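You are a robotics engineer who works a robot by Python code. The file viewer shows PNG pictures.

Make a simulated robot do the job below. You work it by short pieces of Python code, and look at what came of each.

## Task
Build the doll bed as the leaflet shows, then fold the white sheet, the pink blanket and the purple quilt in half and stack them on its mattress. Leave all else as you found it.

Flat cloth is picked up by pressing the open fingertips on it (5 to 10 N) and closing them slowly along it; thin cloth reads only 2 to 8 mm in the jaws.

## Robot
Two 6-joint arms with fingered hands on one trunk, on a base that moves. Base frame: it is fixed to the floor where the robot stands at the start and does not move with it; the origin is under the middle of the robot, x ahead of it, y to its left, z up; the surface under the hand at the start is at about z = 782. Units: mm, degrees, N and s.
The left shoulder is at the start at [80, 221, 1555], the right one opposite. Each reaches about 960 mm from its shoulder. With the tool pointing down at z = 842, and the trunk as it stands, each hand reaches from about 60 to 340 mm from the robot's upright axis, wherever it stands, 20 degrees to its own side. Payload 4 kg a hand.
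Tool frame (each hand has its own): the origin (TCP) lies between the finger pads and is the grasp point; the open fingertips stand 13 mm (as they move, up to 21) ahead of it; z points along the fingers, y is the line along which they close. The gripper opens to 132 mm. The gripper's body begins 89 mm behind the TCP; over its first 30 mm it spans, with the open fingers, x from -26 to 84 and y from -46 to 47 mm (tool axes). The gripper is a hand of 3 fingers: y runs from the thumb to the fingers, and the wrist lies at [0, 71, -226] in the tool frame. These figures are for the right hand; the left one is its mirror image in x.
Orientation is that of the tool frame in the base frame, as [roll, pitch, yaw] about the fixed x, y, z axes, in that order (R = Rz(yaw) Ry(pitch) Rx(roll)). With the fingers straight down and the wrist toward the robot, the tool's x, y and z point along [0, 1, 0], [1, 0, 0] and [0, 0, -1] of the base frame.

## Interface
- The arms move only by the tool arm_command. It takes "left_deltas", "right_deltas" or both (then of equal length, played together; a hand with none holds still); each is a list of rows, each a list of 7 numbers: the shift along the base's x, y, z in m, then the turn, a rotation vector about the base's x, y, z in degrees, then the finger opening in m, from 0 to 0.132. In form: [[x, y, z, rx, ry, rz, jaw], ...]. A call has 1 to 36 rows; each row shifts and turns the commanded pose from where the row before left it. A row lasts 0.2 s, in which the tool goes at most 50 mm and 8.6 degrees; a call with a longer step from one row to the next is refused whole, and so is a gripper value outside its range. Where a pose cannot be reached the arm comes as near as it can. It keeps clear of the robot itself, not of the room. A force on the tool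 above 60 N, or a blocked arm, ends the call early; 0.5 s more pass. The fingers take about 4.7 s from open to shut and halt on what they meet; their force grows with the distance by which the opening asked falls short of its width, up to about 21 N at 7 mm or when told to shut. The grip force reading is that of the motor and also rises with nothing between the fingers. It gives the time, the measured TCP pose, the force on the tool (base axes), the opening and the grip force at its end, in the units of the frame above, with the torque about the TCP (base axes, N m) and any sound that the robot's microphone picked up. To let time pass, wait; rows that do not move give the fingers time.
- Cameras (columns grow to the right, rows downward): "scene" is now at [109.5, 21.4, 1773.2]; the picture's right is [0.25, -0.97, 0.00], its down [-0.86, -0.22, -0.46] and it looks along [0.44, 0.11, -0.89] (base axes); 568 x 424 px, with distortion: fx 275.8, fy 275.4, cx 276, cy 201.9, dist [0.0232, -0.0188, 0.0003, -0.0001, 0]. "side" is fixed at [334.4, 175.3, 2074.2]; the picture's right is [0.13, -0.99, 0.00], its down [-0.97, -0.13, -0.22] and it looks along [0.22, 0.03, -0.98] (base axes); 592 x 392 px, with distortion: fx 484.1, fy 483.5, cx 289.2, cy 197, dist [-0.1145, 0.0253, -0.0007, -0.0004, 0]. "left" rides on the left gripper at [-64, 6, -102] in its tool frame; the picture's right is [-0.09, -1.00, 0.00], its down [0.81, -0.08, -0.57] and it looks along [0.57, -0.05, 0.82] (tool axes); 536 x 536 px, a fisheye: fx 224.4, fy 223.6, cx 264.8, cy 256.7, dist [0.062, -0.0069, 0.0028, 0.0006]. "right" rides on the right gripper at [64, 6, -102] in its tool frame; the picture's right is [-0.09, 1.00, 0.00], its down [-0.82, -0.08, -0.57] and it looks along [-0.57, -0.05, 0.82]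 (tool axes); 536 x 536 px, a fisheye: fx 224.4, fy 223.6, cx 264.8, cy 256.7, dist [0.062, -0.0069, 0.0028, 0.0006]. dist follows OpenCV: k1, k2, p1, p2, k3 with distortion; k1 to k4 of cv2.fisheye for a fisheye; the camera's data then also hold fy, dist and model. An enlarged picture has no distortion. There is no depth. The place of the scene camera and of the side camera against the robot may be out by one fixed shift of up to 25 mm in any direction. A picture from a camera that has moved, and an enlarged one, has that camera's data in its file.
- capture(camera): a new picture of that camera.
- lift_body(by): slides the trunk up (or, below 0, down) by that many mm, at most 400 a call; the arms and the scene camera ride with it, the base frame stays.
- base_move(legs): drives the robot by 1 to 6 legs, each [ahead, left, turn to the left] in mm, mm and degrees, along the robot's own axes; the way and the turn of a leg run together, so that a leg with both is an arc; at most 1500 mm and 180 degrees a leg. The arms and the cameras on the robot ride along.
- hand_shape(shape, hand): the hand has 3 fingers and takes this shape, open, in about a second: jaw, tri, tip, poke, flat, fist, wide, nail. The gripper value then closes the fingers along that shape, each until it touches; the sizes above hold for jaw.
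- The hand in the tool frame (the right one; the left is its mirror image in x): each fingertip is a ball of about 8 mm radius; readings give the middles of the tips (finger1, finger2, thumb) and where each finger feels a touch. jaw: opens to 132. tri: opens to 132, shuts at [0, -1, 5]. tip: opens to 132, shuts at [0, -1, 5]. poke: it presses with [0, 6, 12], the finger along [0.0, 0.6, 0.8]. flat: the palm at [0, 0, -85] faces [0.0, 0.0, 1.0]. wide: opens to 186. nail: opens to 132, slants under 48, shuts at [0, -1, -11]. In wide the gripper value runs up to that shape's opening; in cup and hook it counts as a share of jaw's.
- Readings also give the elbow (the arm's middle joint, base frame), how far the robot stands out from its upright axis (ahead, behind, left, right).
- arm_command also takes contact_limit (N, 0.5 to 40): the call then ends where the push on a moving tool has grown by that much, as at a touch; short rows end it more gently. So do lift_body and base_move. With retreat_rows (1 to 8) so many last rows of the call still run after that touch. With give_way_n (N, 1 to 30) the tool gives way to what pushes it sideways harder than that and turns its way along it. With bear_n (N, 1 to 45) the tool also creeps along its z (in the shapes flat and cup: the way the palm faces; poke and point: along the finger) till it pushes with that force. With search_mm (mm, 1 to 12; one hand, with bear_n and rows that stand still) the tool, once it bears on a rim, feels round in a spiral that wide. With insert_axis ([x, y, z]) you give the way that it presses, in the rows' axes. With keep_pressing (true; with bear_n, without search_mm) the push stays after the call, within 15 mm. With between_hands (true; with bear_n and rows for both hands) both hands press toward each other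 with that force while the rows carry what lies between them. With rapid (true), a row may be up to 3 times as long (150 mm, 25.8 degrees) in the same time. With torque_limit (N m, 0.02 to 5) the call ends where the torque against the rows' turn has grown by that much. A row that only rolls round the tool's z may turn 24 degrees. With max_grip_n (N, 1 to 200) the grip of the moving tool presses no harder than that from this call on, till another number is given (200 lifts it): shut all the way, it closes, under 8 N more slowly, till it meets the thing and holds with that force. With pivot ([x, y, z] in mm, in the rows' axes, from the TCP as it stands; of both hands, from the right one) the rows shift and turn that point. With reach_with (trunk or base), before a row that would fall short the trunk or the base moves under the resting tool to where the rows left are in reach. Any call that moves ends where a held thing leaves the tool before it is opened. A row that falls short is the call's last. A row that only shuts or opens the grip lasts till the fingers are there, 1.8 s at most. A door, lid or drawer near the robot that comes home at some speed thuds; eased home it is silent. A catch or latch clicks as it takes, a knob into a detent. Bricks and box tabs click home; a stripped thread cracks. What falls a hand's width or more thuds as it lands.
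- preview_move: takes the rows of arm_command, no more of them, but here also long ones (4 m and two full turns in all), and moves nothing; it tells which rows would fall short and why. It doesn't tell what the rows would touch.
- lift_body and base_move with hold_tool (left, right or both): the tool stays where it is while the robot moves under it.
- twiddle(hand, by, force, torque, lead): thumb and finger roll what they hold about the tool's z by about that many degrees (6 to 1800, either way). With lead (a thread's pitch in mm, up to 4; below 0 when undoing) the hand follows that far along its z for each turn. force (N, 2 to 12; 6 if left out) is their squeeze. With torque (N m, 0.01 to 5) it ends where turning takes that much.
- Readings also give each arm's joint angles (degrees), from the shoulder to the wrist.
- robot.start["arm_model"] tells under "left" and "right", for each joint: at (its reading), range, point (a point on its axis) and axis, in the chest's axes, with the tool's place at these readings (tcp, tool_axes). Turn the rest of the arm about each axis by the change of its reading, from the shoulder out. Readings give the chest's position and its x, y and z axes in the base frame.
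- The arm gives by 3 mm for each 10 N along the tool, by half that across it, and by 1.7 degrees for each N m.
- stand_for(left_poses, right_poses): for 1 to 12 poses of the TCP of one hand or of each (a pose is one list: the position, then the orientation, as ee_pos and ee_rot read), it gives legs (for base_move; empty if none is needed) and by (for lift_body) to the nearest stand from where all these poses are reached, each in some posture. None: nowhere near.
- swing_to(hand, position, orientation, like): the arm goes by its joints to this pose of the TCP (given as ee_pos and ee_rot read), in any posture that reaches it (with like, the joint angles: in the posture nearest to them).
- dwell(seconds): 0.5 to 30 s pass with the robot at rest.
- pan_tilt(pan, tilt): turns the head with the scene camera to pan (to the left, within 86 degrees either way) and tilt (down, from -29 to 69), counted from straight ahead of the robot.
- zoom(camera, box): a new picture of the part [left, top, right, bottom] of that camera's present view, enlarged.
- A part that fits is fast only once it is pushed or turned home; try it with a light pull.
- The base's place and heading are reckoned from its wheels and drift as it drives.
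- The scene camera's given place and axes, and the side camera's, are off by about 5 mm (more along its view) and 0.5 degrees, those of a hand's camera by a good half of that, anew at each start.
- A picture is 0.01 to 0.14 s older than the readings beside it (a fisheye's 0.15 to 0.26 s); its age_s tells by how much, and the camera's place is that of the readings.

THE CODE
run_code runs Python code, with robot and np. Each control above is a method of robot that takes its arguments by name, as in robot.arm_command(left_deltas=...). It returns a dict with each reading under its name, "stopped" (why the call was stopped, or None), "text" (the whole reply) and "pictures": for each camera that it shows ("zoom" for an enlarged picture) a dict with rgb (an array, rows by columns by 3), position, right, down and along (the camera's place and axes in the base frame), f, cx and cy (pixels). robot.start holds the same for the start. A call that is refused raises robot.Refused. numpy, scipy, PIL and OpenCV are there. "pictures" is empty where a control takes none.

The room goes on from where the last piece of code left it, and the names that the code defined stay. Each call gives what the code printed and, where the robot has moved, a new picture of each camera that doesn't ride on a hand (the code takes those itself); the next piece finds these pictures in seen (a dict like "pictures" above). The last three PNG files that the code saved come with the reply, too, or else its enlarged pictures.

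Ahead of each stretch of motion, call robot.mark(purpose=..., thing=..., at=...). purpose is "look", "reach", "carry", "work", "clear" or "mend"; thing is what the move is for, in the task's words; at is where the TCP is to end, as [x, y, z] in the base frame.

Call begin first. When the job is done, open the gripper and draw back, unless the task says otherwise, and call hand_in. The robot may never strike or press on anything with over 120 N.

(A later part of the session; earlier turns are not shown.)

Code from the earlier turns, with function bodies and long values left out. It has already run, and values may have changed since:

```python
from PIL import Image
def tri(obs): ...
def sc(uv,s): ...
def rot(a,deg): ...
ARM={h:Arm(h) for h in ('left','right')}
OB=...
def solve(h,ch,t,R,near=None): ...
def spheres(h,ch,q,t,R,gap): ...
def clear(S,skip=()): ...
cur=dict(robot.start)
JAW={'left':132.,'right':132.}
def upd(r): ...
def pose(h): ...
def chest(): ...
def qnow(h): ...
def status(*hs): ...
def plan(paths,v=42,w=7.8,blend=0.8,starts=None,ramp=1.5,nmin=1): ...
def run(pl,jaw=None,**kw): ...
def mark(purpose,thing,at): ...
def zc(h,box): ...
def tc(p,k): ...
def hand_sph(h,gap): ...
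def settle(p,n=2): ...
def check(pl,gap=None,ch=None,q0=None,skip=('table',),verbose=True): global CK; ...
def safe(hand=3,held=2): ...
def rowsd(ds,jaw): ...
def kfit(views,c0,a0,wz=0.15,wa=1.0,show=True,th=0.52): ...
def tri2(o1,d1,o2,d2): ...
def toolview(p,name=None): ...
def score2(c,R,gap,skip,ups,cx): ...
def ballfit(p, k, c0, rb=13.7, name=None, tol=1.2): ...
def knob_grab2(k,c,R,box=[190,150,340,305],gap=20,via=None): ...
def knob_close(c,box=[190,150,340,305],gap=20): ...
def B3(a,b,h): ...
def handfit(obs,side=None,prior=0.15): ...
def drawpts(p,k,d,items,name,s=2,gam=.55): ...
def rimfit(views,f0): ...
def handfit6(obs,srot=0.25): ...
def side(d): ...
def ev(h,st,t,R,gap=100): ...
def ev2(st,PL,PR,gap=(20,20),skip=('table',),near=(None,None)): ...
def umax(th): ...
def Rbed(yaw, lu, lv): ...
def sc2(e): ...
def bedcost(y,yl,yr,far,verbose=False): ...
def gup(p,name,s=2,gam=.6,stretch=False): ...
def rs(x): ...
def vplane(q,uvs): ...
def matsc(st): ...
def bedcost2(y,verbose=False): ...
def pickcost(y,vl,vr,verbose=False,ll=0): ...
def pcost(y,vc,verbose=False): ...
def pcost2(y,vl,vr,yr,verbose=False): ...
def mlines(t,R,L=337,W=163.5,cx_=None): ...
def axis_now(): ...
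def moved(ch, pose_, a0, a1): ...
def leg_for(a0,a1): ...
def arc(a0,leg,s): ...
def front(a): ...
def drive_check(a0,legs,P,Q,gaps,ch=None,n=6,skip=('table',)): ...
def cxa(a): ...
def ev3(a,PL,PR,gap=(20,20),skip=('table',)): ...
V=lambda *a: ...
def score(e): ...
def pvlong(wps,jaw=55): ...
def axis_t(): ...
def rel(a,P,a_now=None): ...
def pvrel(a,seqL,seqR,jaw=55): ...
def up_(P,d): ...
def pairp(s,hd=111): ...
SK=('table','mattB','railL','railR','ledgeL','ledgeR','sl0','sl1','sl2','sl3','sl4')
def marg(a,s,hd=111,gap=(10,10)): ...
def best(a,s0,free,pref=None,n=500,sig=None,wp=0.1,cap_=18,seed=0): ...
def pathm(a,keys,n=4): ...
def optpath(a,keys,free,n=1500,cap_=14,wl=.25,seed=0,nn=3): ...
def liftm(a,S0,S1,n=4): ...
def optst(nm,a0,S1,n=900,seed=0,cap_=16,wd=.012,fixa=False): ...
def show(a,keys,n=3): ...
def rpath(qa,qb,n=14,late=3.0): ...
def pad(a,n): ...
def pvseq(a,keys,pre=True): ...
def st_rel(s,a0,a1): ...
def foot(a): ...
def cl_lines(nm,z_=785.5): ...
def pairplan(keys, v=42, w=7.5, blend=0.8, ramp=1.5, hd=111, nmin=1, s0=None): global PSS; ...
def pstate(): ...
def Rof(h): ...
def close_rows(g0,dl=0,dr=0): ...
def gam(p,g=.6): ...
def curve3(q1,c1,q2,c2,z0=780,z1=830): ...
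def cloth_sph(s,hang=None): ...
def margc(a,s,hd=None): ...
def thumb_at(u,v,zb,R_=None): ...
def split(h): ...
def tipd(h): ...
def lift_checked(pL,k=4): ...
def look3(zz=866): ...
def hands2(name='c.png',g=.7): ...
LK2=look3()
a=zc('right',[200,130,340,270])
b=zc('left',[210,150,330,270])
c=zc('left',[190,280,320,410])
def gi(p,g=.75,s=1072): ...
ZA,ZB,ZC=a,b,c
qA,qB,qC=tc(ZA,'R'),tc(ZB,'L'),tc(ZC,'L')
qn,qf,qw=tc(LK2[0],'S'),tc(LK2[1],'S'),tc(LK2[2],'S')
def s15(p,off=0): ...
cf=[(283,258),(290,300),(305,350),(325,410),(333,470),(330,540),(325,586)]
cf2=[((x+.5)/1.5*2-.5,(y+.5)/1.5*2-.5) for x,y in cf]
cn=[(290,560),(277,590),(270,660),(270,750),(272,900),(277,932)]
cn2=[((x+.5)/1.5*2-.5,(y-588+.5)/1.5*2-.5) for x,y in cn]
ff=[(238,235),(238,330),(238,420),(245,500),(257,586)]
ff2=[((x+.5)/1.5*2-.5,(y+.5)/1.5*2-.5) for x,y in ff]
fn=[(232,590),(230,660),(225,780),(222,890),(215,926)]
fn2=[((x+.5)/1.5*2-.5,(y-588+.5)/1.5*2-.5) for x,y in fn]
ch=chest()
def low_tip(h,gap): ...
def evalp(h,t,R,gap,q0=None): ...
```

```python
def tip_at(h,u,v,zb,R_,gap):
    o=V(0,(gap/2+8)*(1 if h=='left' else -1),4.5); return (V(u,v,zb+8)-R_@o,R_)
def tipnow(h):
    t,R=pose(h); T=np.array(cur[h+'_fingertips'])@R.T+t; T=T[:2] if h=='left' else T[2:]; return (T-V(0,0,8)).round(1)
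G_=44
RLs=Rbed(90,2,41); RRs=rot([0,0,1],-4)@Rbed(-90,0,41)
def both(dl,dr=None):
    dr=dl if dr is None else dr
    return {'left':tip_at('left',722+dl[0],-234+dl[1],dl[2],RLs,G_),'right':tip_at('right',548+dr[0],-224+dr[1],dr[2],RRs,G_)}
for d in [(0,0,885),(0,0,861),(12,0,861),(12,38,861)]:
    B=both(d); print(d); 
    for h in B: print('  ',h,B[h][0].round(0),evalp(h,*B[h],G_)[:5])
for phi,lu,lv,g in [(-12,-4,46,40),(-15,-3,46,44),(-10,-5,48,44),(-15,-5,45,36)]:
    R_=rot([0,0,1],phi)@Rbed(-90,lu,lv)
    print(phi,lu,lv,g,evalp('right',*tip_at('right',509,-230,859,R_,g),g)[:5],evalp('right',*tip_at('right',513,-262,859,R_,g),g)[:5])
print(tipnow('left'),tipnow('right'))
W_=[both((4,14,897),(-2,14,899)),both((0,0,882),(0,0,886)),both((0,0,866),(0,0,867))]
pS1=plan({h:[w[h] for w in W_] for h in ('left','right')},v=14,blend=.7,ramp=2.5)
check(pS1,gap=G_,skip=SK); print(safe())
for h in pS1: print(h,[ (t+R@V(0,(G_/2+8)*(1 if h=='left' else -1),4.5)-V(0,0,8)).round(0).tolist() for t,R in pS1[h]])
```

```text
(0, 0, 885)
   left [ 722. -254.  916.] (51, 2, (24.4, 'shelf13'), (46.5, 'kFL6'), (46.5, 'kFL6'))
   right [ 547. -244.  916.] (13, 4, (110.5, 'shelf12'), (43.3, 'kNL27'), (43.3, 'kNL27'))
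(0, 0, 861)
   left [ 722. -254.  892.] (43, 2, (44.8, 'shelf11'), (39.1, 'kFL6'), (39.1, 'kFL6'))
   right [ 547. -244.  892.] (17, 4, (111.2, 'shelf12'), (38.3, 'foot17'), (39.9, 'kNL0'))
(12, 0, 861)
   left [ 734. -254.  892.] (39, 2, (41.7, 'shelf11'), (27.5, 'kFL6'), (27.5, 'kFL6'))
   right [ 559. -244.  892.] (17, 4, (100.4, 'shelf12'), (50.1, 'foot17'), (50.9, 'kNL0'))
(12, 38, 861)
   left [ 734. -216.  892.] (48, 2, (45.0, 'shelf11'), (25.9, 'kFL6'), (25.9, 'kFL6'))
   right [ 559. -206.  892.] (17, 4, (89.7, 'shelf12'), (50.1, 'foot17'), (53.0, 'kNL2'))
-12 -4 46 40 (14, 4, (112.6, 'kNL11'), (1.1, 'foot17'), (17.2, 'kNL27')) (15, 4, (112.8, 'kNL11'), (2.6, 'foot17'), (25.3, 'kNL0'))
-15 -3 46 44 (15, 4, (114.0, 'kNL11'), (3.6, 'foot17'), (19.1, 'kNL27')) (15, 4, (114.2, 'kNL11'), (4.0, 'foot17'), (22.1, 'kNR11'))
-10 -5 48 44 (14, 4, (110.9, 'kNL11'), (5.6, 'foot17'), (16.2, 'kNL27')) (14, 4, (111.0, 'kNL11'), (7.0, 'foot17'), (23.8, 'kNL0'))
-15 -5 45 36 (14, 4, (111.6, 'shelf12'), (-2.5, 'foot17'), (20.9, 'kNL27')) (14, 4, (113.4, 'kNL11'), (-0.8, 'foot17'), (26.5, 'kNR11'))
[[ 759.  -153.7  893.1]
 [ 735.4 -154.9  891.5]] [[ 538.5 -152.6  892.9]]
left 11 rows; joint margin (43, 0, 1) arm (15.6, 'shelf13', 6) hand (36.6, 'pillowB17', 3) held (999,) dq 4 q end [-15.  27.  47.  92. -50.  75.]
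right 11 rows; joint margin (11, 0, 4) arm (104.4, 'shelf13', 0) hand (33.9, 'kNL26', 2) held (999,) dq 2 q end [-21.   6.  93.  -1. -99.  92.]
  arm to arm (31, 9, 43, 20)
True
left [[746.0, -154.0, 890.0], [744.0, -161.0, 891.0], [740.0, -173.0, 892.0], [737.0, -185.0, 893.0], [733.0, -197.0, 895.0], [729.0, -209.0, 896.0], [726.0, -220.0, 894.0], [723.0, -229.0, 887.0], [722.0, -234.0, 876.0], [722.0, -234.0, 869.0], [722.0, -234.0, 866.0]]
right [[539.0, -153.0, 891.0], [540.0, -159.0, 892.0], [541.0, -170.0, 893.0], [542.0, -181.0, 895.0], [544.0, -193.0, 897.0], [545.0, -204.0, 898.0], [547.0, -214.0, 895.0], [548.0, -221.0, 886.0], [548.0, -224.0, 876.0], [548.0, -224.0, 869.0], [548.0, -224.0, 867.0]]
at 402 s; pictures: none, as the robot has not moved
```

```python
G_=60
RLs=Rbed(90,2,43); RRs=rot([0,0,1],-4)@Rbed(-90,0,40)
W_=[both((4,14,892),(-2,12,899)),both((0,0,880),(0,0,886)),both((0,0,866),(0,0,867))]
pS1=plan({h:[w[h] for w in W_] for h in ('left','right')},v=13,blend=.7,ramp=2.5)
check(pS1,gap=G_,skip=SK); print(safe())
for d in [(0,0,861),(12,0,861),(12,38,861)]:
    B=both(d); print(d,[evalp(h,*B[h],G_)[:5] for h in B])
if safe():
    mark('reach','pink blanket',W_[-1]['right'][0])
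    r=run(settle(pS1,3),jaw={'left':G_,'right':G_}); status('left','right'); print(tipnow('left'),tipnow('right'))
    LK3=look3(); HK3=hands2()
```

```text
left 12 rows; joint margin (43, 0, 1) arm (20.8, 'shelf13', 7) hand (36.0, 'pillowB17', 4) held (999,) dq 3 q end [-16.  27.  46.  95. -50.  73.]
right 12 rows; joint margin (10, 3, 4) arm (104.4, 'shelf13', 0) hand (34.3, 'kNL26', 3) held (999,) dq 2 q end [ -20.    6.   94.   -0. -100.   91.]
  arm to arm (33, 9, 43, 20)
True
(0, 0, 861) [(43, 2, (45.4, 'shelf11'), (40.2, 'kFL6'), (40.2, 'kFL6')), (16, 4, (115.5, 'shelf12'), (40.3, 'foot17'), (42.4, 'kNL0'))]
(12, 0, 861) [(38, 2, (42.4, 'shelf11'), (28.9, 'kFL6'), (28.9, 'kFL6')), (16, 4, (105.0, 'shelf12'), (51.5, 'foot17'), (52.9, 'kNL0'))]
(12, 38, 861) [(48, 2, (45.8, 'shelf11'), (26.6, 'kFL6'), (26.6, 'kFL6')), (16, 4, (91.8, 'shelf12'), (51.5, 'foot17'), (53.4, 'kNL26'))]
["left joints allow a turn about the tool's z of: [60.0, -40.0]", "right joints allow a turn about the tool's z of: [80.0, -20.0]", 'stops so far: 1']
t 405.5 stopped None
left [ 721.8 -259.6  904. ] yaw 89.9 zax [ 0.034 -0.678 -0.735] F [-0.5 -0.3  1.7] gap 59.2 grip 0.1 q [-16.  26.  48.  93. -50.  75.]
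right [ 545.5 -250.2  903.2] yaw -93.5 zax [-0.044 -0.644 -0.764] F [ 1.4 -0.3  0.7] gap 59.5 grip 0.1 q [ -20.    5.   95.   -0. -101.   91.]
[[ 734.5 -235.8  868.8]
 [ 710.2 -234.8  866. ]] [[ 547.4 -222.6  866.7]]
at 406 s; pictures: scene, side, a.png, b.png, c.png
```

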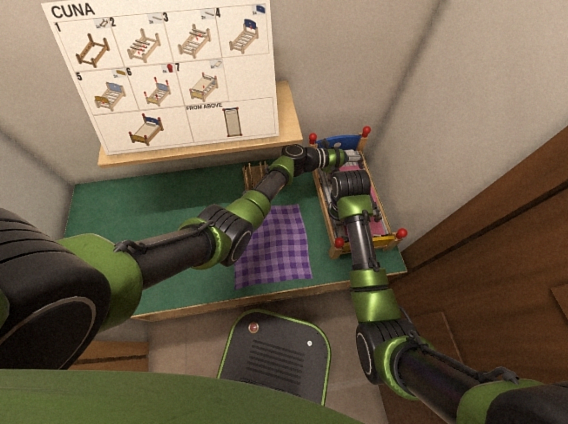

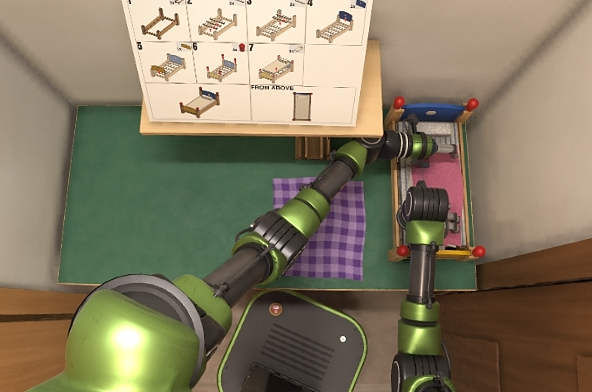

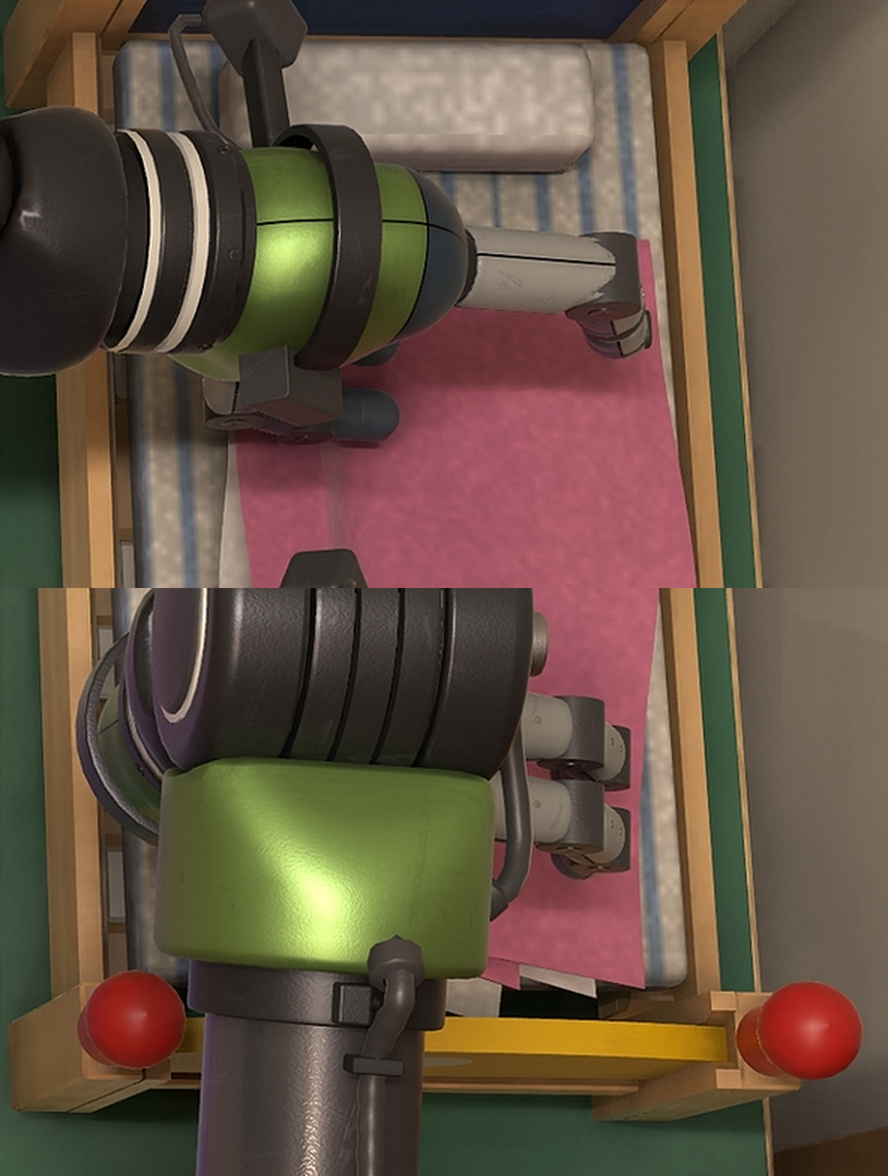

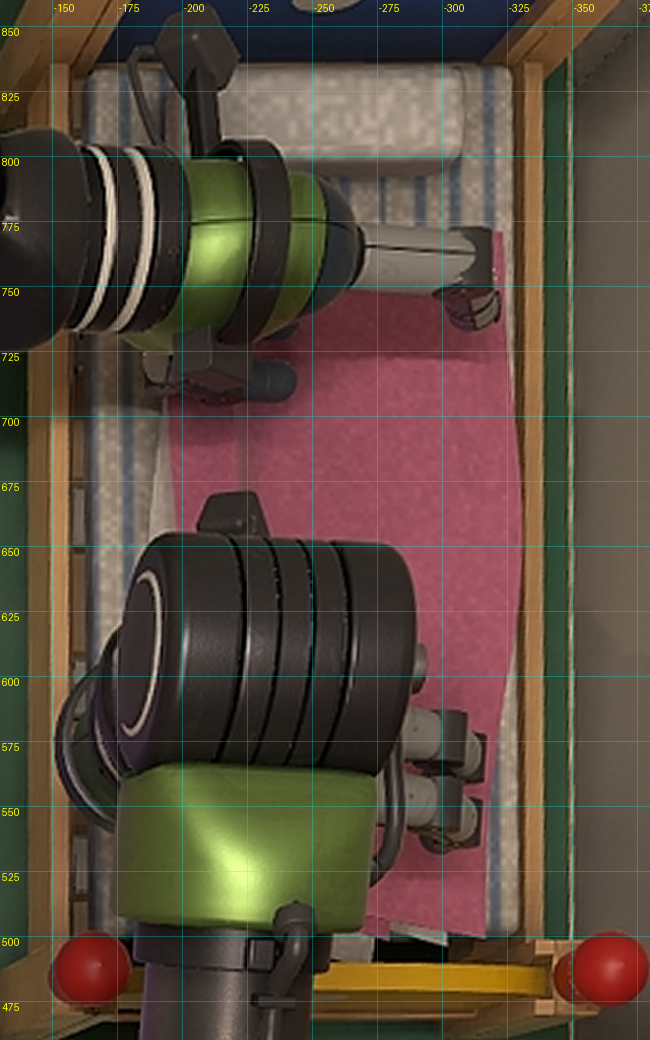

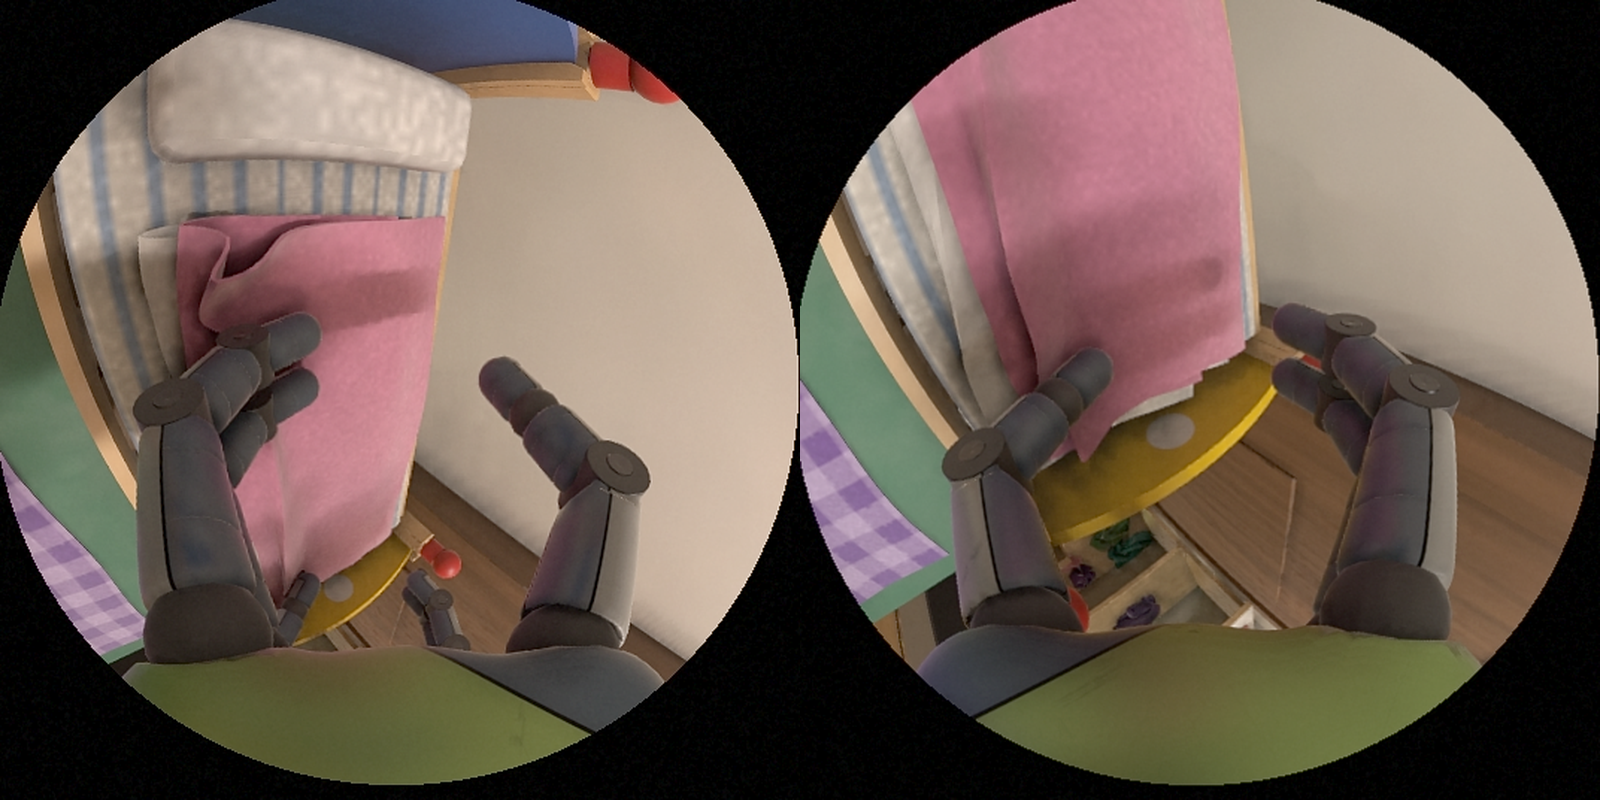

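```python
print([l for l in r['text'].split('\n') if 'force' in l or 'touch' in l])
mark('work','pink blanket: square it on the sheet',V(558,-250,902))
r=upd(robot.arm_command(left_deltas=rowsd([(0,0,.3),(2,0,.2),(4,0,0),(4,0,0),(2,0,0),(0,0,0),(0,0,0),(0,0,0)],G_),
                        right_deltas=rowsd([(0,0,-1.5),(2,0,-.3),(4,0,0),(4,0,0),(2,0,0),(0,0,0),(0,0,0),(0,0,0)],G_)))
status('left','right'); print(tipnow('left'),tipnow('right')); print([l for l in r['text'].split('\n') if 'force' in l or 'touch' in l])
LK4=look3(); HK4=hands2()
```

```text
['left_force: [-0.5, -0.4, 1.7]', 'left_mean force: [-0.4, -0.28, 1.07]', 'left_grasp_force: 0.1', 'right_force: [1.4, -0.1, 0.7]', 'right_mean force: [1.12, -0.19, 0.67]', 'right_grasp_force: 0.1']
t 407.4 stopped None
left [ 733.3 -260.   904. ] yaw 90.0 zax [ 0.033 -0.679 -0.734] F [-0.8  0.8 -1.6] gap 60.5 grip 0.1 q [-15.  29.  45.  94. -50.  73.]
right [ 557.6 -250.6  901.5] yaw -93.5 zax [-0.044 -0.645 -0.763] F [ 0.9 -0.3  0.1] gap 59.5 grip 0.0 q [ -20.    7.   93.   -0. -100.   91.]
[[ 745.1 -234.9  865.6]
 [ 721.5 -235.4  866. ]] [[ 559.5 -223.1  865. ]]
['left_force: [-0.9, 0.7, -1.6]', 'left_mean force: [-0.64, 0.41, -1.33]', 'left_grasp_force: 0.1', 'right_force: [0.9, -0.2, 0.1]', 'right_mean force: [0.98, -0.23, -0.01]', 'right_grasp_force: 0.0']
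at 407 s; pictures: scene, side, a.png, b.png, c.png
```

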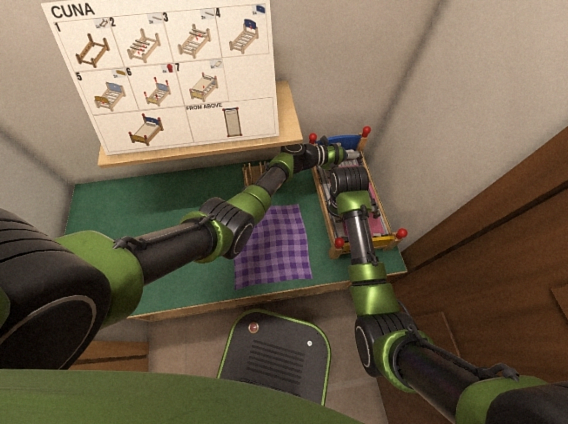

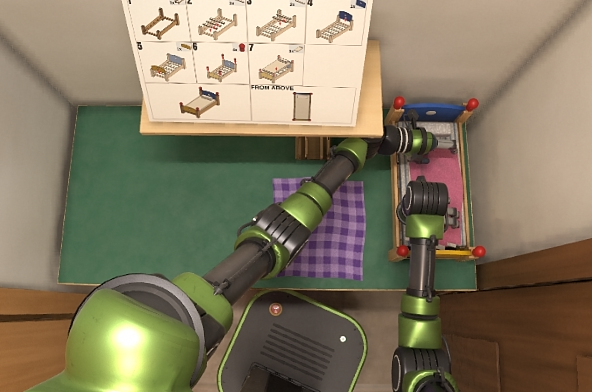

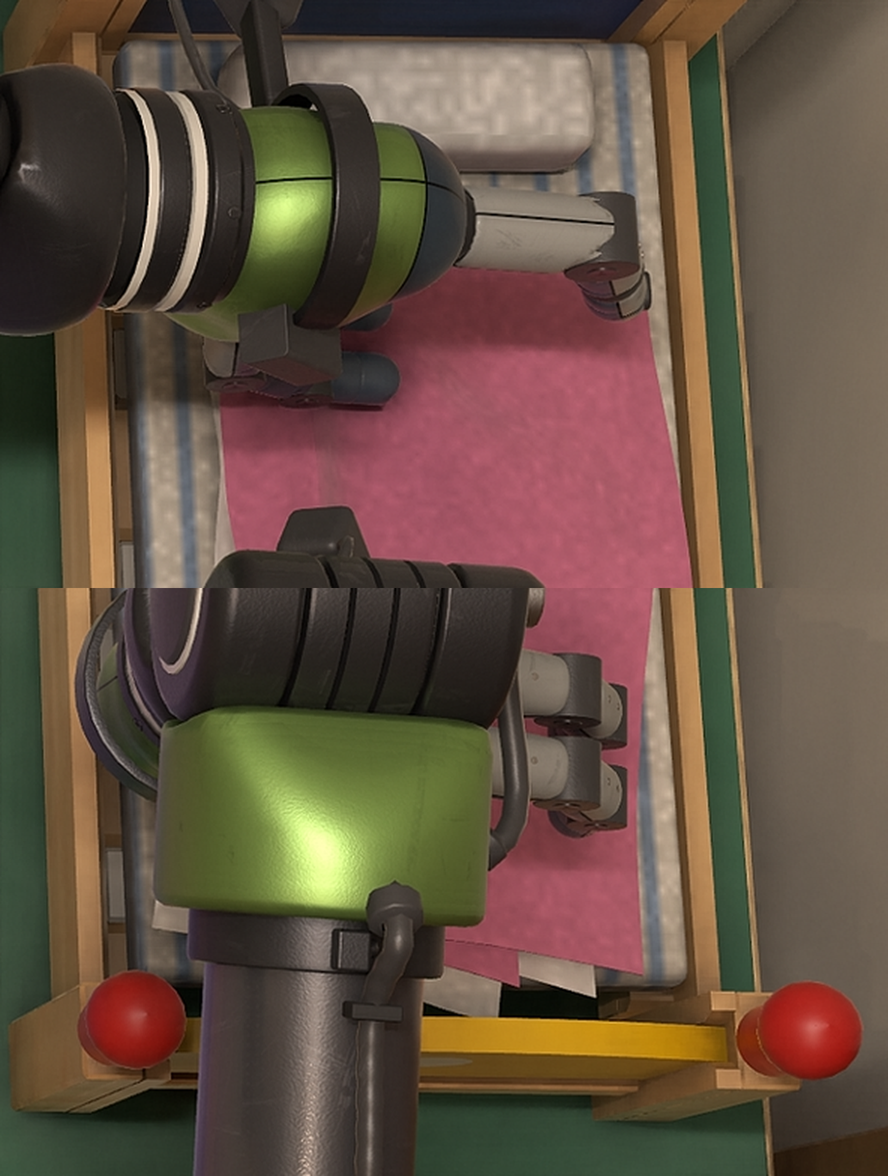

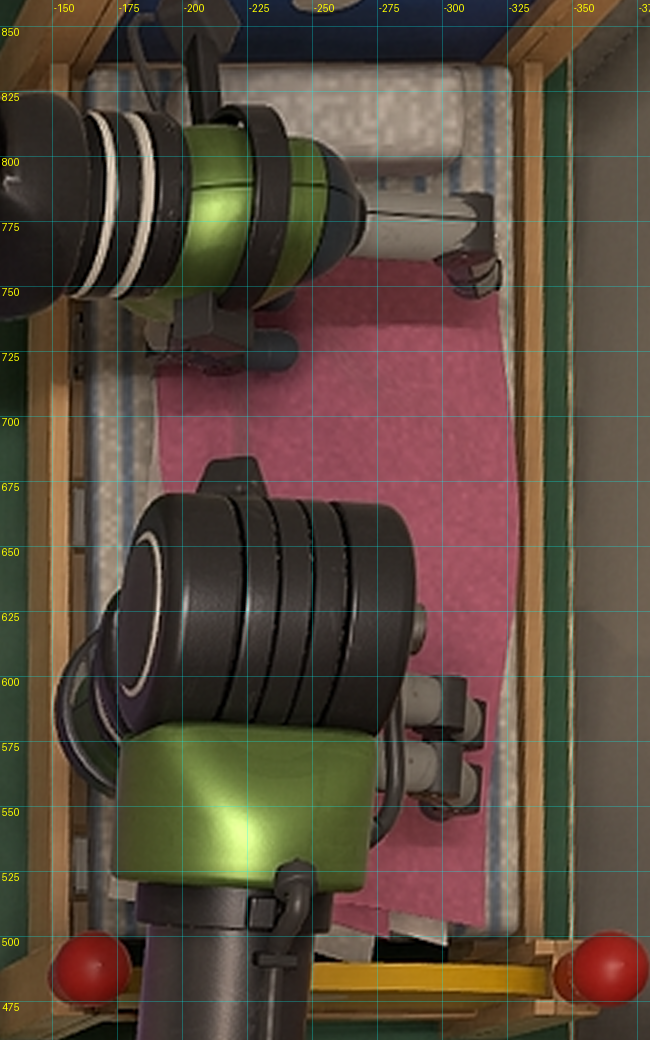

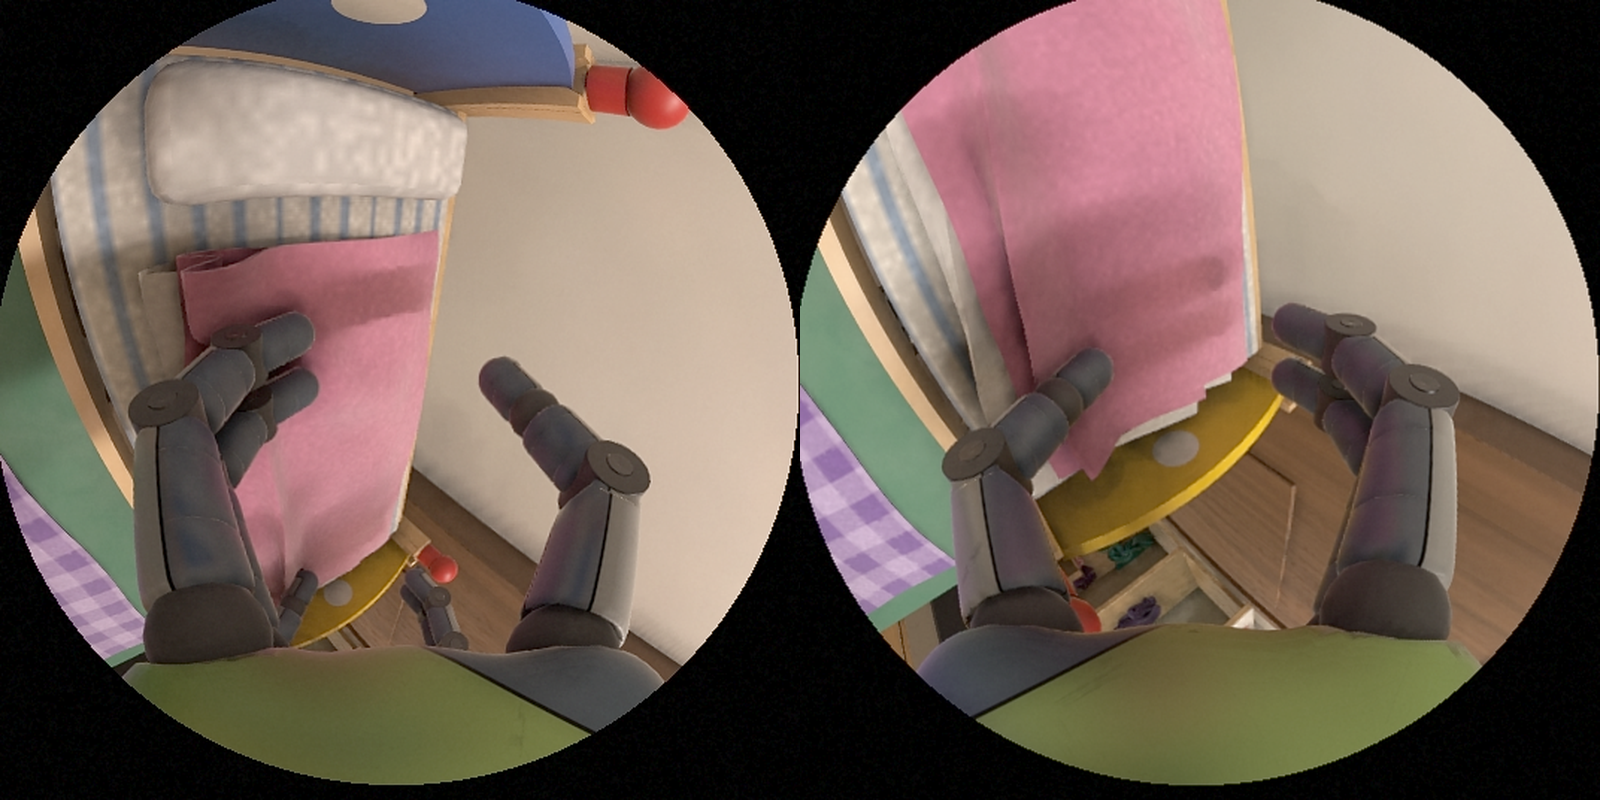

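```python
def two(dl,dr,**kw):
    global r
    r=upd(robot.arm_command(left_deltas=rowsd(dl,JAW['left']),right_deltas=rowsd(dr,JAW['right']),**kw))
    print(r['stopped'],tipnow('left').tolist(),tipnow('right').tolist()); print([l for l in r['text'].split('\n') if 'mean force' in l or 'touch' in l]); return r
Z3=[(0,0,0)]*3
two([(0,0,-1.5),(0,0,-1)]+Z3,[(0,0,-1.5),(0,0,-1)]+Z3);
```

```text
None [[745.3, -234.8, 862.5], [721.8, -235.3, 862.9]] [[559.4, -222.7, 863.0]]
['left_mean force: [-0.65, 0.49, -1.27]', 'right_mean force: [1.07, 0.28, 1.09]']
at 409 s; pictures: scene, side
```

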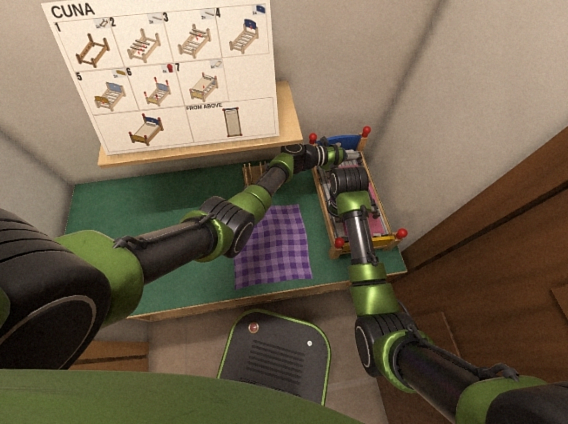

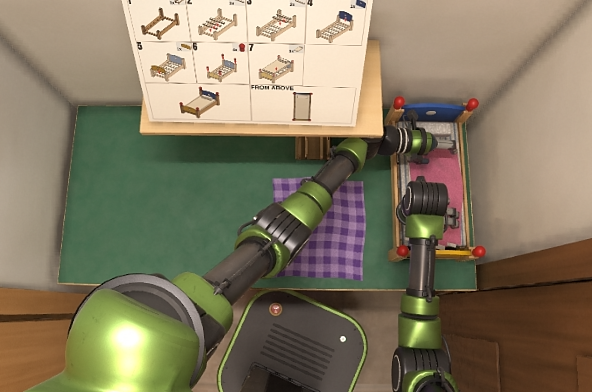

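```python
two([(0,0,-1.5),(0,0,-.7),(2,0,0),(4,0,0),(2,0,0)]+Z3,[(0,0,-.6),(0,0,0),(2,0,0),(4,0,0),(2,0,0)]+Z3)
LK5=look3(); HK5=hands2()
```

```text
None [[752.9, -235.4, 861.1], [729.2, -235.1, 861.3]] [[567.1, -222.5, 862.1]]
['left_mean force: [-1.08, 0.06, -0.53]', 'right_mean force: [0.21, -0.68, 2.27]']
at 410 s; pictures: scene, side, a.png, b.png, c.png
```

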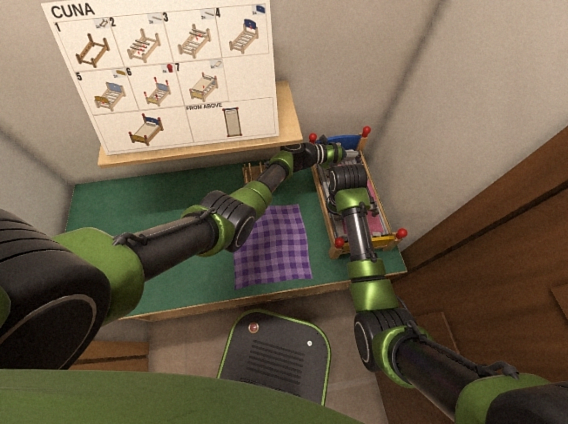

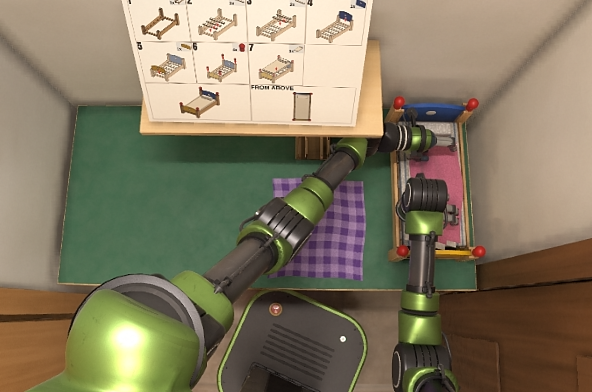

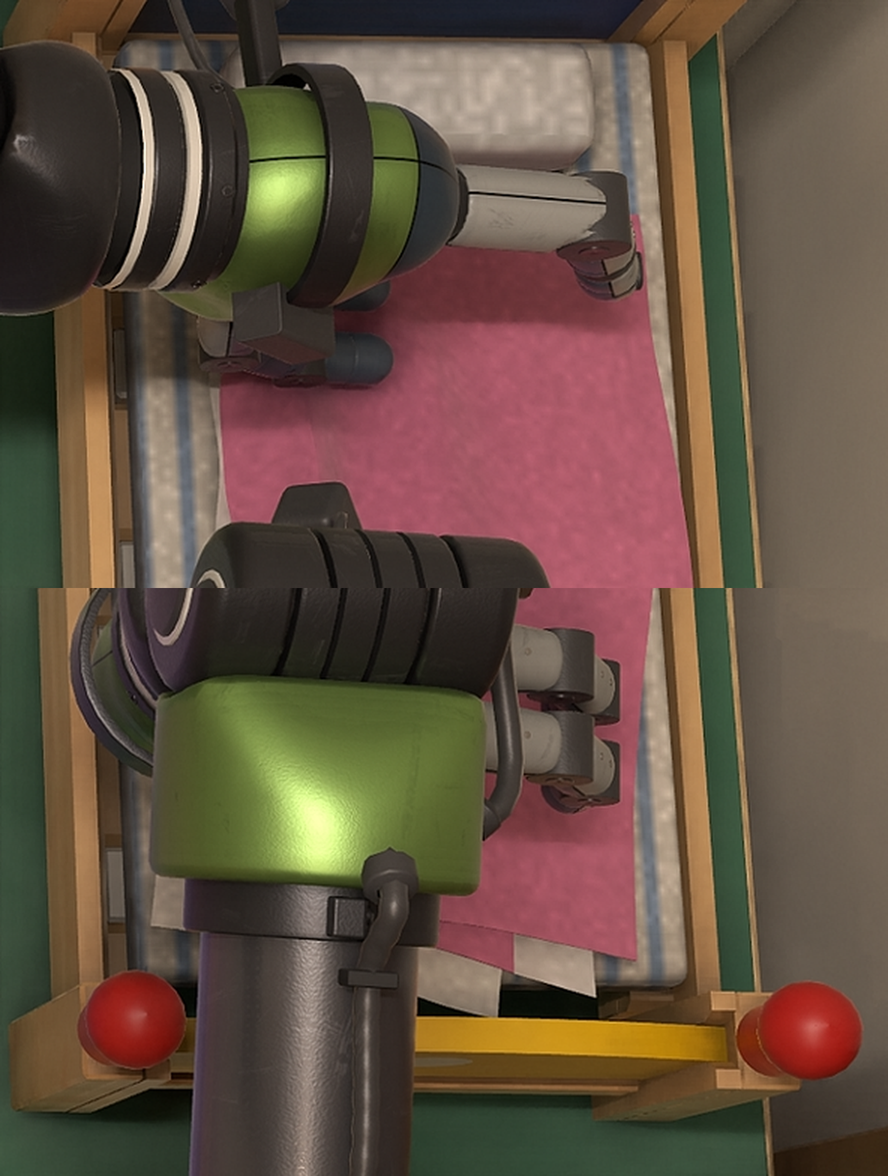

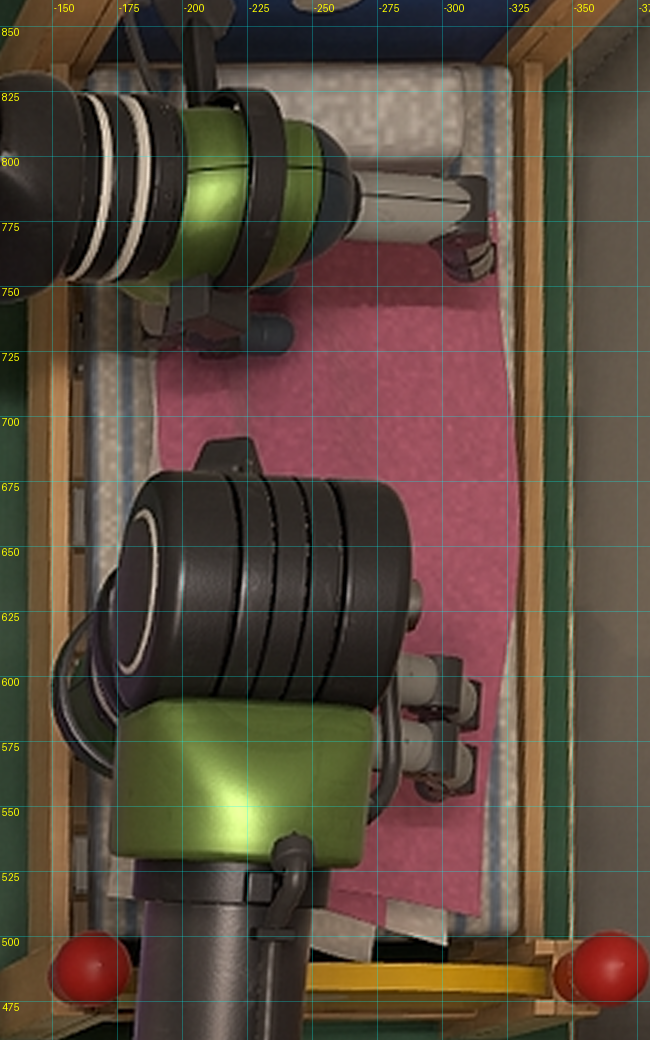

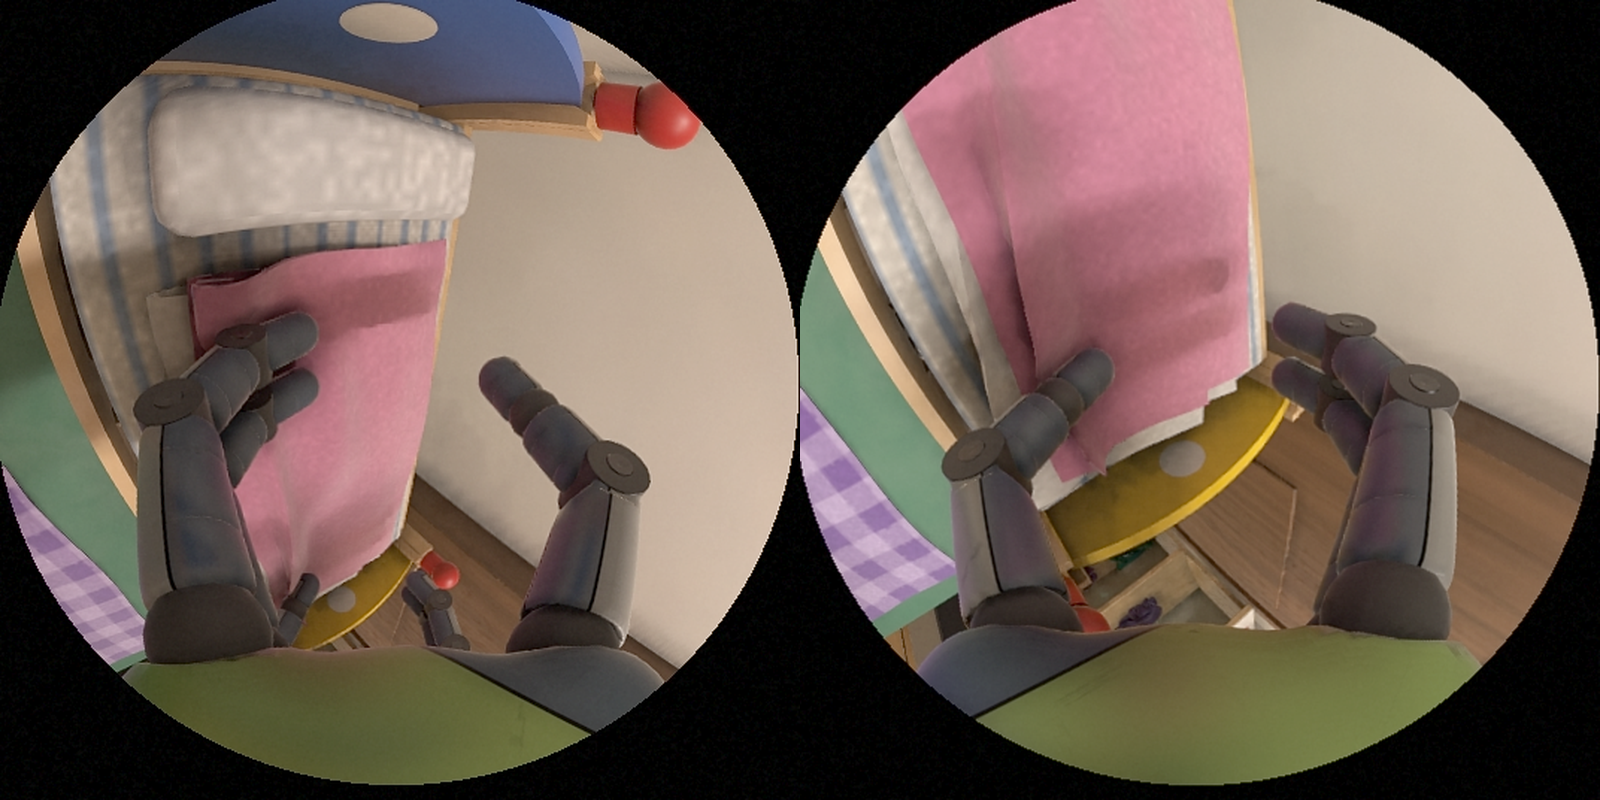

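```python
mark('work','pink blanket: fold its edges even',V(565,-220,899))
two([(0,2,-.4),(0,5,0),(0,6,0),(0,5,0),(0,2,0)]+Z3,[(0,2,.3),(0,5,0),(0,6,0),(0,5,0),(0,2,0)]+Z3)
LK6=look3(); HK6=hands2()
```

```text
None [[753.6, -215.6, 861.2], [729.9, -215.0, 860.9]] [[567.6, -202.6, 862.5]]
['left_mean force: [-0.2, -1.04, 0.43]', 'right_mean force: [1.59, -1.26, 2.52]']
at 412 s; pictures: scene, side, a.png, b.png, c.png
```

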